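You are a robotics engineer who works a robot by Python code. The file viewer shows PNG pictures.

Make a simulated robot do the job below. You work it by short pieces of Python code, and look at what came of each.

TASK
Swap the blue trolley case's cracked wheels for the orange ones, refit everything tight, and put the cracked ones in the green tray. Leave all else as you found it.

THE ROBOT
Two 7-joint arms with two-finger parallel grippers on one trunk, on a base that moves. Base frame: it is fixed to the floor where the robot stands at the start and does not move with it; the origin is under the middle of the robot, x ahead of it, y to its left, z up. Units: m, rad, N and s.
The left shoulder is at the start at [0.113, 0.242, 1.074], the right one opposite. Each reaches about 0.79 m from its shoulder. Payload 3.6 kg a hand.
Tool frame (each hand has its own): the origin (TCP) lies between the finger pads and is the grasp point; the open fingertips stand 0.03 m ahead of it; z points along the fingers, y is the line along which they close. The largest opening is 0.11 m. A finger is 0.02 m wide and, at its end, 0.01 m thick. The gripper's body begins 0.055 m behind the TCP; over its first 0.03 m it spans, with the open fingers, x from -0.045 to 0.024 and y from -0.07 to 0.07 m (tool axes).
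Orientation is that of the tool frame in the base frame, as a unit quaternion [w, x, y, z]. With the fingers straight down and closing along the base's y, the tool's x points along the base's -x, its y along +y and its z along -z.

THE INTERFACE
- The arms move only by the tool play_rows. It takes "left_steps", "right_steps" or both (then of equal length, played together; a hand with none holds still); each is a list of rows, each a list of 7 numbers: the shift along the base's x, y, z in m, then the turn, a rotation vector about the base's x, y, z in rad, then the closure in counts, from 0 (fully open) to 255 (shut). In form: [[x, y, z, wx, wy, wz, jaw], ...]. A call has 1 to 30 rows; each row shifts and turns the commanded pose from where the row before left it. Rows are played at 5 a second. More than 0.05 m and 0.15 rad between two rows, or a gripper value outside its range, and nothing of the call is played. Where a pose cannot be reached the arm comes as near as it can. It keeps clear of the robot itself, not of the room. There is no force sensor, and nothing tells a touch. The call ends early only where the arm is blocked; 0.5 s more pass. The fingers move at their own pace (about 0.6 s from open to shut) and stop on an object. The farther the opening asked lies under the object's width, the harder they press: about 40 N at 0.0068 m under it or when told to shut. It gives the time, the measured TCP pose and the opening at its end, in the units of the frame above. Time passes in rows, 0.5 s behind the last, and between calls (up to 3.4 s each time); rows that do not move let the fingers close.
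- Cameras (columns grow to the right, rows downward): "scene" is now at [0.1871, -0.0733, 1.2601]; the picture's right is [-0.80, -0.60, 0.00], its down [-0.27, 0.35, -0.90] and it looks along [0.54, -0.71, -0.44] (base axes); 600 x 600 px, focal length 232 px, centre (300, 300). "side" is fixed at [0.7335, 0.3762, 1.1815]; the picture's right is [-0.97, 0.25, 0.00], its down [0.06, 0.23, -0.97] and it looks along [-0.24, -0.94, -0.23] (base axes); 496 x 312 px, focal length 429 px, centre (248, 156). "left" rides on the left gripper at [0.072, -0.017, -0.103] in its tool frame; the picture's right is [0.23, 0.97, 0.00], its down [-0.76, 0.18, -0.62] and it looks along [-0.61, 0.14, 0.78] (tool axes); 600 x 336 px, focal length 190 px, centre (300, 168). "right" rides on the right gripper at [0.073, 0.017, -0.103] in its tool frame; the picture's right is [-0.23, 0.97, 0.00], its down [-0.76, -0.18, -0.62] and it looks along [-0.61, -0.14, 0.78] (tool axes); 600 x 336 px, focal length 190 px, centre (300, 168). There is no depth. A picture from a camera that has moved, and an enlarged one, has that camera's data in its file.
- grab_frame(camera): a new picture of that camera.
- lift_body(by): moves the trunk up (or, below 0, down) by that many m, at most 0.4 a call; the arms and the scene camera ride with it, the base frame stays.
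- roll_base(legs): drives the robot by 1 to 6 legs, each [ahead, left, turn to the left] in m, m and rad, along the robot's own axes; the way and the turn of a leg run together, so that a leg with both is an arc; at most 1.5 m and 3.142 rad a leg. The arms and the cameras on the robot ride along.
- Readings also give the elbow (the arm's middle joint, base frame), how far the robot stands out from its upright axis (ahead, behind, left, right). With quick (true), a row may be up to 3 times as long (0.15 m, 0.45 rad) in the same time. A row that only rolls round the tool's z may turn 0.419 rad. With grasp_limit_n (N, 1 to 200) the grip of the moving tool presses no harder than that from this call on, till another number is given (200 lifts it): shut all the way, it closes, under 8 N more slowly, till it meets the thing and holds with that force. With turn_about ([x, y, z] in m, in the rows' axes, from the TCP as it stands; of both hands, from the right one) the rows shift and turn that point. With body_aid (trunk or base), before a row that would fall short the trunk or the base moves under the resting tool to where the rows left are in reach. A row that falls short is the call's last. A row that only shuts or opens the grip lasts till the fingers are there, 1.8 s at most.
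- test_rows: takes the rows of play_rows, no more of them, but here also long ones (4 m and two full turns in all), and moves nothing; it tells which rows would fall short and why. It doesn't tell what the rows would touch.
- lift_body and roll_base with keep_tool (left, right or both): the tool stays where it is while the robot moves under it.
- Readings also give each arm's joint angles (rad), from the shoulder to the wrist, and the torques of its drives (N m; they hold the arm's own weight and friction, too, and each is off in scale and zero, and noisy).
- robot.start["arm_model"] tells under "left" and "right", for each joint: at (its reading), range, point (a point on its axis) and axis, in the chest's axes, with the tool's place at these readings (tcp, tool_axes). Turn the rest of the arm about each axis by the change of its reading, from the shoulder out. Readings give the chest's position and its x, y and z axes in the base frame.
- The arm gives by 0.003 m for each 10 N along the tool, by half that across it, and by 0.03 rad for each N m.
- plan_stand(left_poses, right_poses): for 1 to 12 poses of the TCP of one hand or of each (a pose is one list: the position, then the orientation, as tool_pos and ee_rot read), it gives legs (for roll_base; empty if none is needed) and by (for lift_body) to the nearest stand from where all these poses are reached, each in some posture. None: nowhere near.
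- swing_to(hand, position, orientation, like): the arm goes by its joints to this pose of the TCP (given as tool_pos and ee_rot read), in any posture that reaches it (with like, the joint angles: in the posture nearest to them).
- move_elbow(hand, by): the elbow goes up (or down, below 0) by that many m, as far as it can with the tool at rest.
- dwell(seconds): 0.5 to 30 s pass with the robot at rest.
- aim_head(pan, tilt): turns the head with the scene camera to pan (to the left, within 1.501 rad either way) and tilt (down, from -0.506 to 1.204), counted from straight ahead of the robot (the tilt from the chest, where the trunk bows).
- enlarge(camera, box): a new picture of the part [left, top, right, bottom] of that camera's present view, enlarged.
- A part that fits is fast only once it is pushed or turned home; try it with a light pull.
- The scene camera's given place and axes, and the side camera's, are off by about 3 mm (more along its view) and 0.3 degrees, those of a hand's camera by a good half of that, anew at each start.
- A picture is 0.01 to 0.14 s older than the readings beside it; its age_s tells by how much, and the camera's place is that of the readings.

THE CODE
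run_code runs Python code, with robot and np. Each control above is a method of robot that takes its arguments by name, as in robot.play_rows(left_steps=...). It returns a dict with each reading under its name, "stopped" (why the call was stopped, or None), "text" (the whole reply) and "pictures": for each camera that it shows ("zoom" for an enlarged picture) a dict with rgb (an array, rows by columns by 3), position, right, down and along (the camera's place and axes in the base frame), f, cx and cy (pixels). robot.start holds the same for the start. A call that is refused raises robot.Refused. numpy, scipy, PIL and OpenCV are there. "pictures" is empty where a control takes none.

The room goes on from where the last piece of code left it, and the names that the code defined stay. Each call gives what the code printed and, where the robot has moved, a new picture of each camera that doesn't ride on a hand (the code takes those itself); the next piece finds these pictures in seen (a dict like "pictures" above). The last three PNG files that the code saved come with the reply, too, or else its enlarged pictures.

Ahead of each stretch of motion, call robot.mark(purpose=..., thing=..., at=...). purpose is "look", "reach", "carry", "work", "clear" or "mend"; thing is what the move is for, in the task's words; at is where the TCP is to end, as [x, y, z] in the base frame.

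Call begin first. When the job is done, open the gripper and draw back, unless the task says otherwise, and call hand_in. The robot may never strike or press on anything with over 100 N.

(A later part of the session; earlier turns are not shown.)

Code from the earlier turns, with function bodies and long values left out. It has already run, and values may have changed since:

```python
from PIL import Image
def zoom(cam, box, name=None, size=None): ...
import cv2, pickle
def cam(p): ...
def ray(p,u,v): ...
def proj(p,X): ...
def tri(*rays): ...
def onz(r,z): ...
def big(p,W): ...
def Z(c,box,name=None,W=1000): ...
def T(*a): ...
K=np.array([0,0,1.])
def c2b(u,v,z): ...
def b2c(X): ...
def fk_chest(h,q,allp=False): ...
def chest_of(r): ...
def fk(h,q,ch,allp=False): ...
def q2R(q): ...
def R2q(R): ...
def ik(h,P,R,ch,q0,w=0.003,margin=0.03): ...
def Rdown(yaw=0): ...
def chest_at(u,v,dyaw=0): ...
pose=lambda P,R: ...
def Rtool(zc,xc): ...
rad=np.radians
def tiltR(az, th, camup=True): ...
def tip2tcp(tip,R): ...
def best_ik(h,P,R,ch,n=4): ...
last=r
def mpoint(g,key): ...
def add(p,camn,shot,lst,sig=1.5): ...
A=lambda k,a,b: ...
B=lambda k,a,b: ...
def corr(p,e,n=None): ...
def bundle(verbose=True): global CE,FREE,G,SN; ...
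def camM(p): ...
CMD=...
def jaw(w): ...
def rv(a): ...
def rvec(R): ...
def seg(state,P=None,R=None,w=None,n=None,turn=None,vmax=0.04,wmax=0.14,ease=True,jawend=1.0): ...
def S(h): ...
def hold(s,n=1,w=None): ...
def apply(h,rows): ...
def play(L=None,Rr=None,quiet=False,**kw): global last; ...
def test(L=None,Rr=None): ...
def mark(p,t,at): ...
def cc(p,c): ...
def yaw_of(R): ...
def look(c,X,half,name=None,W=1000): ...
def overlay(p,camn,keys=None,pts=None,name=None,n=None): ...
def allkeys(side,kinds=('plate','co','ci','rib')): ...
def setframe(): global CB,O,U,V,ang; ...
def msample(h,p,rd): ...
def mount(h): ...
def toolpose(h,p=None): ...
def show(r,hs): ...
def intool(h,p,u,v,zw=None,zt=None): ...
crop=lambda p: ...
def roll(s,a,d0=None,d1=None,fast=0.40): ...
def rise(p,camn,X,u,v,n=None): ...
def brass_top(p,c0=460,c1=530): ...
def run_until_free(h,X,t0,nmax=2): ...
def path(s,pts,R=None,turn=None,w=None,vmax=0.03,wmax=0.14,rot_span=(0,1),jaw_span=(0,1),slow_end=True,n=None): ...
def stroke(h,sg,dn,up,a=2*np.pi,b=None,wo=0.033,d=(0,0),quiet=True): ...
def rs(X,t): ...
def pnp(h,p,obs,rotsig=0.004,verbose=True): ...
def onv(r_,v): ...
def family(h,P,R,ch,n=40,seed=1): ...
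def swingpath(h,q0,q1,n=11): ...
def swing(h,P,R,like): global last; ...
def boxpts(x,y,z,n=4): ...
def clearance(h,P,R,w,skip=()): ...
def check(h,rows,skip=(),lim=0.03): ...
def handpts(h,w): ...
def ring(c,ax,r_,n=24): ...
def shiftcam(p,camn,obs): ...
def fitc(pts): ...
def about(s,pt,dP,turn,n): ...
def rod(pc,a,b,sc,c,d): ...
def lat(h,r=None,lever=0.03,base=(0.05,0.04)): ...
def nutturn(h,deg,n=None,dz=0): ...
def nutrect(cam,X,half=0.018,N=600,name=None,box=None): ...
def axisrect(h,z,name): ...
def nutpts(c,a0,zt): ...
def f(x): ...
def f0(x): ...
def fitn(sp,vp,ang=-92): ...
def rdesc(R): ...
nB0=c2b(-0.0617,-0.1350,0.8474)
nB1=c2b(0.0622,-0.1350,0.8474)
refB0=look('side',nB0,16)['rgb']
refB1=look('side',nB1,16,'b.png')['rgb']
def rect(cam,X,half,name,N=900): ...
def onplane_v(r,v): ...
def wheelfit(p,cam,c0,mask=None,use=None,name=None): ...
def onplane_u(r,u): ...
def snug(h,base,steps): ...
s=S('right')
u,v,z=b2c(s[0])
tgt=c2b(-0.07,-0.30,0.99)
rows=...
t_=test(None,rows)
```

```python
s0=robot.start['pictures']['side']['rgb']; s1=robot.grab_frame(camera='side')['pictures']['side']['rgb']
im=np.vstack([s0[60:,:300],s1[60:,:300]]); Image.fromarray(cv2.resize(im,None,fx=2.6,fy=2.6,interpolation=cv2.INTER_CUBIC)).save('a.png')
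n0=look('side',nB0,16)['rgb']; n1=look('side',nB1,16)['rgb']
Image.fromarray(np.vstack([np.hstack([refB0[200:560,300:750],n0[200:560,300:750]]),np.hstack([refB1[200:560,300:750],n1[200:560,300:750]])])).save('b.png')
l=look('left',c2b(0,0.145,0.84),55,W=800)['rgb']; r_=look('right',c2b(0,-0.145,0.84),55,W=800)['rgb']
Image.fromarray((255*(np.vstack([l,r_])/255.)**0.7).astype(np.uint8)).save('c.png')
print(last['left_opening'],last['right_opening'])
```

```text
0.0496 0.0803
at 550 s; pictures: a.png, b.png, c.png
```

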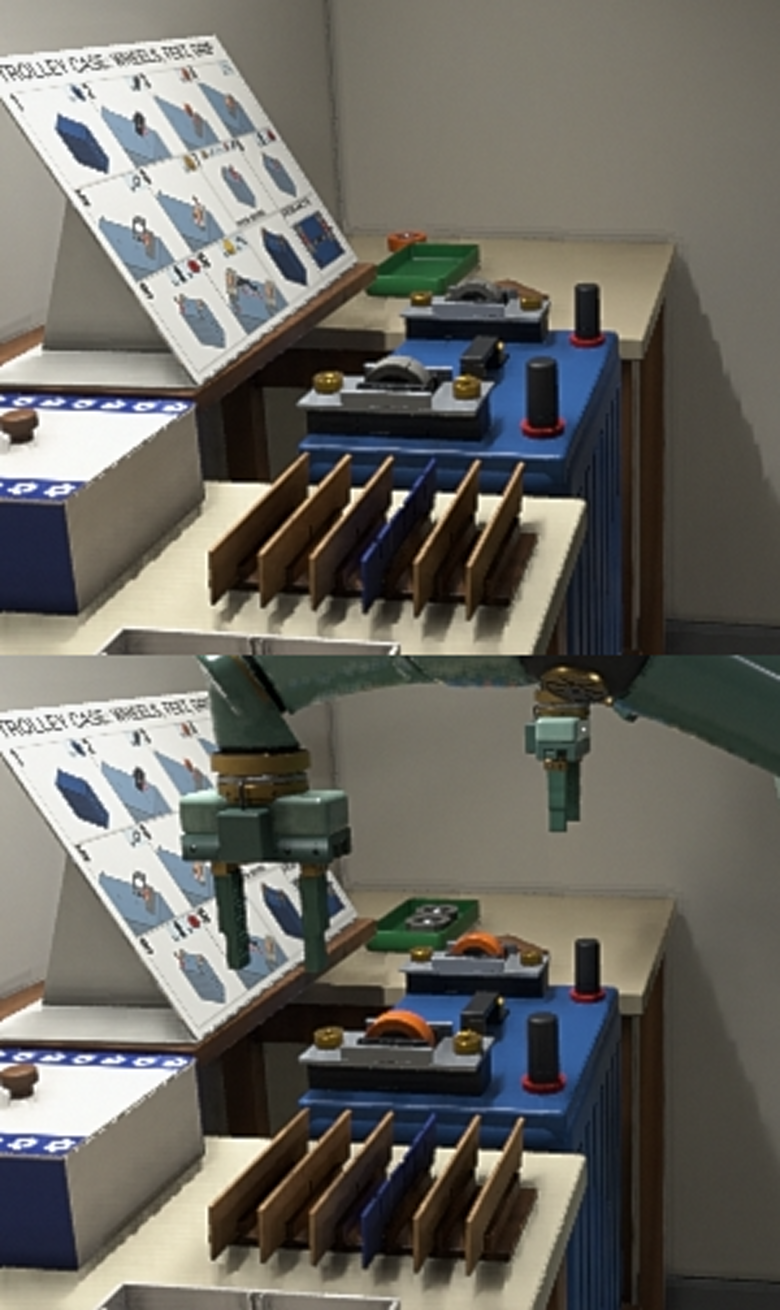

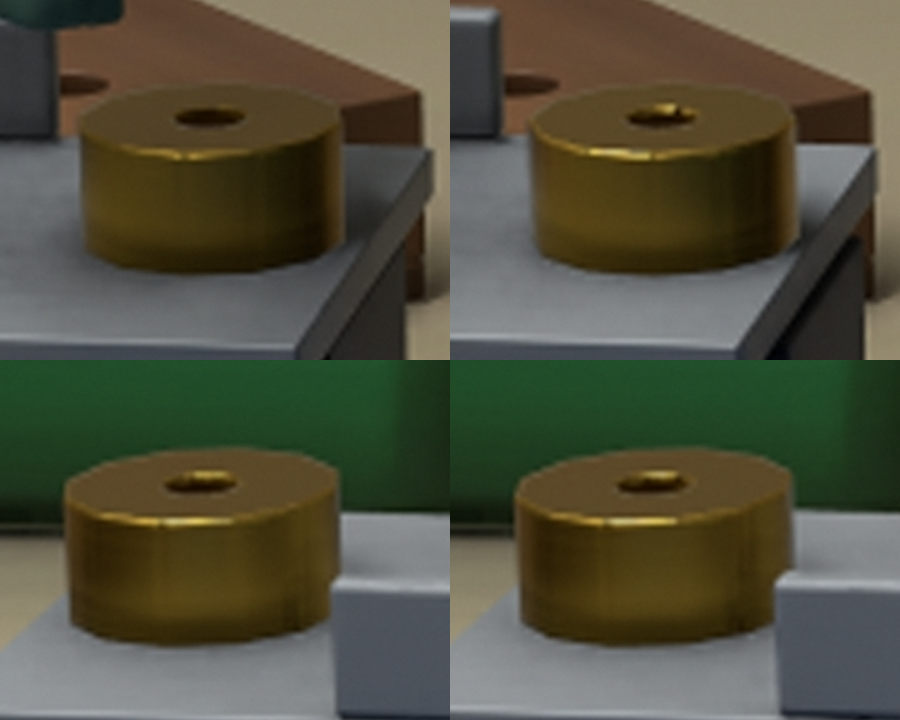

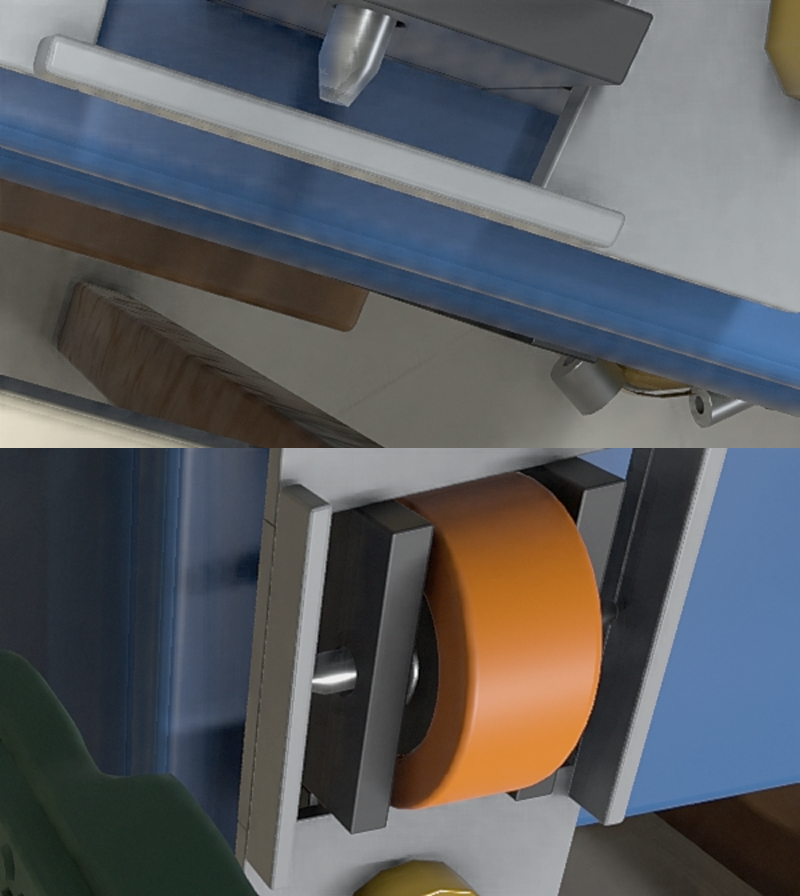

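Request:
hand_in()

```text
Handed in.
```

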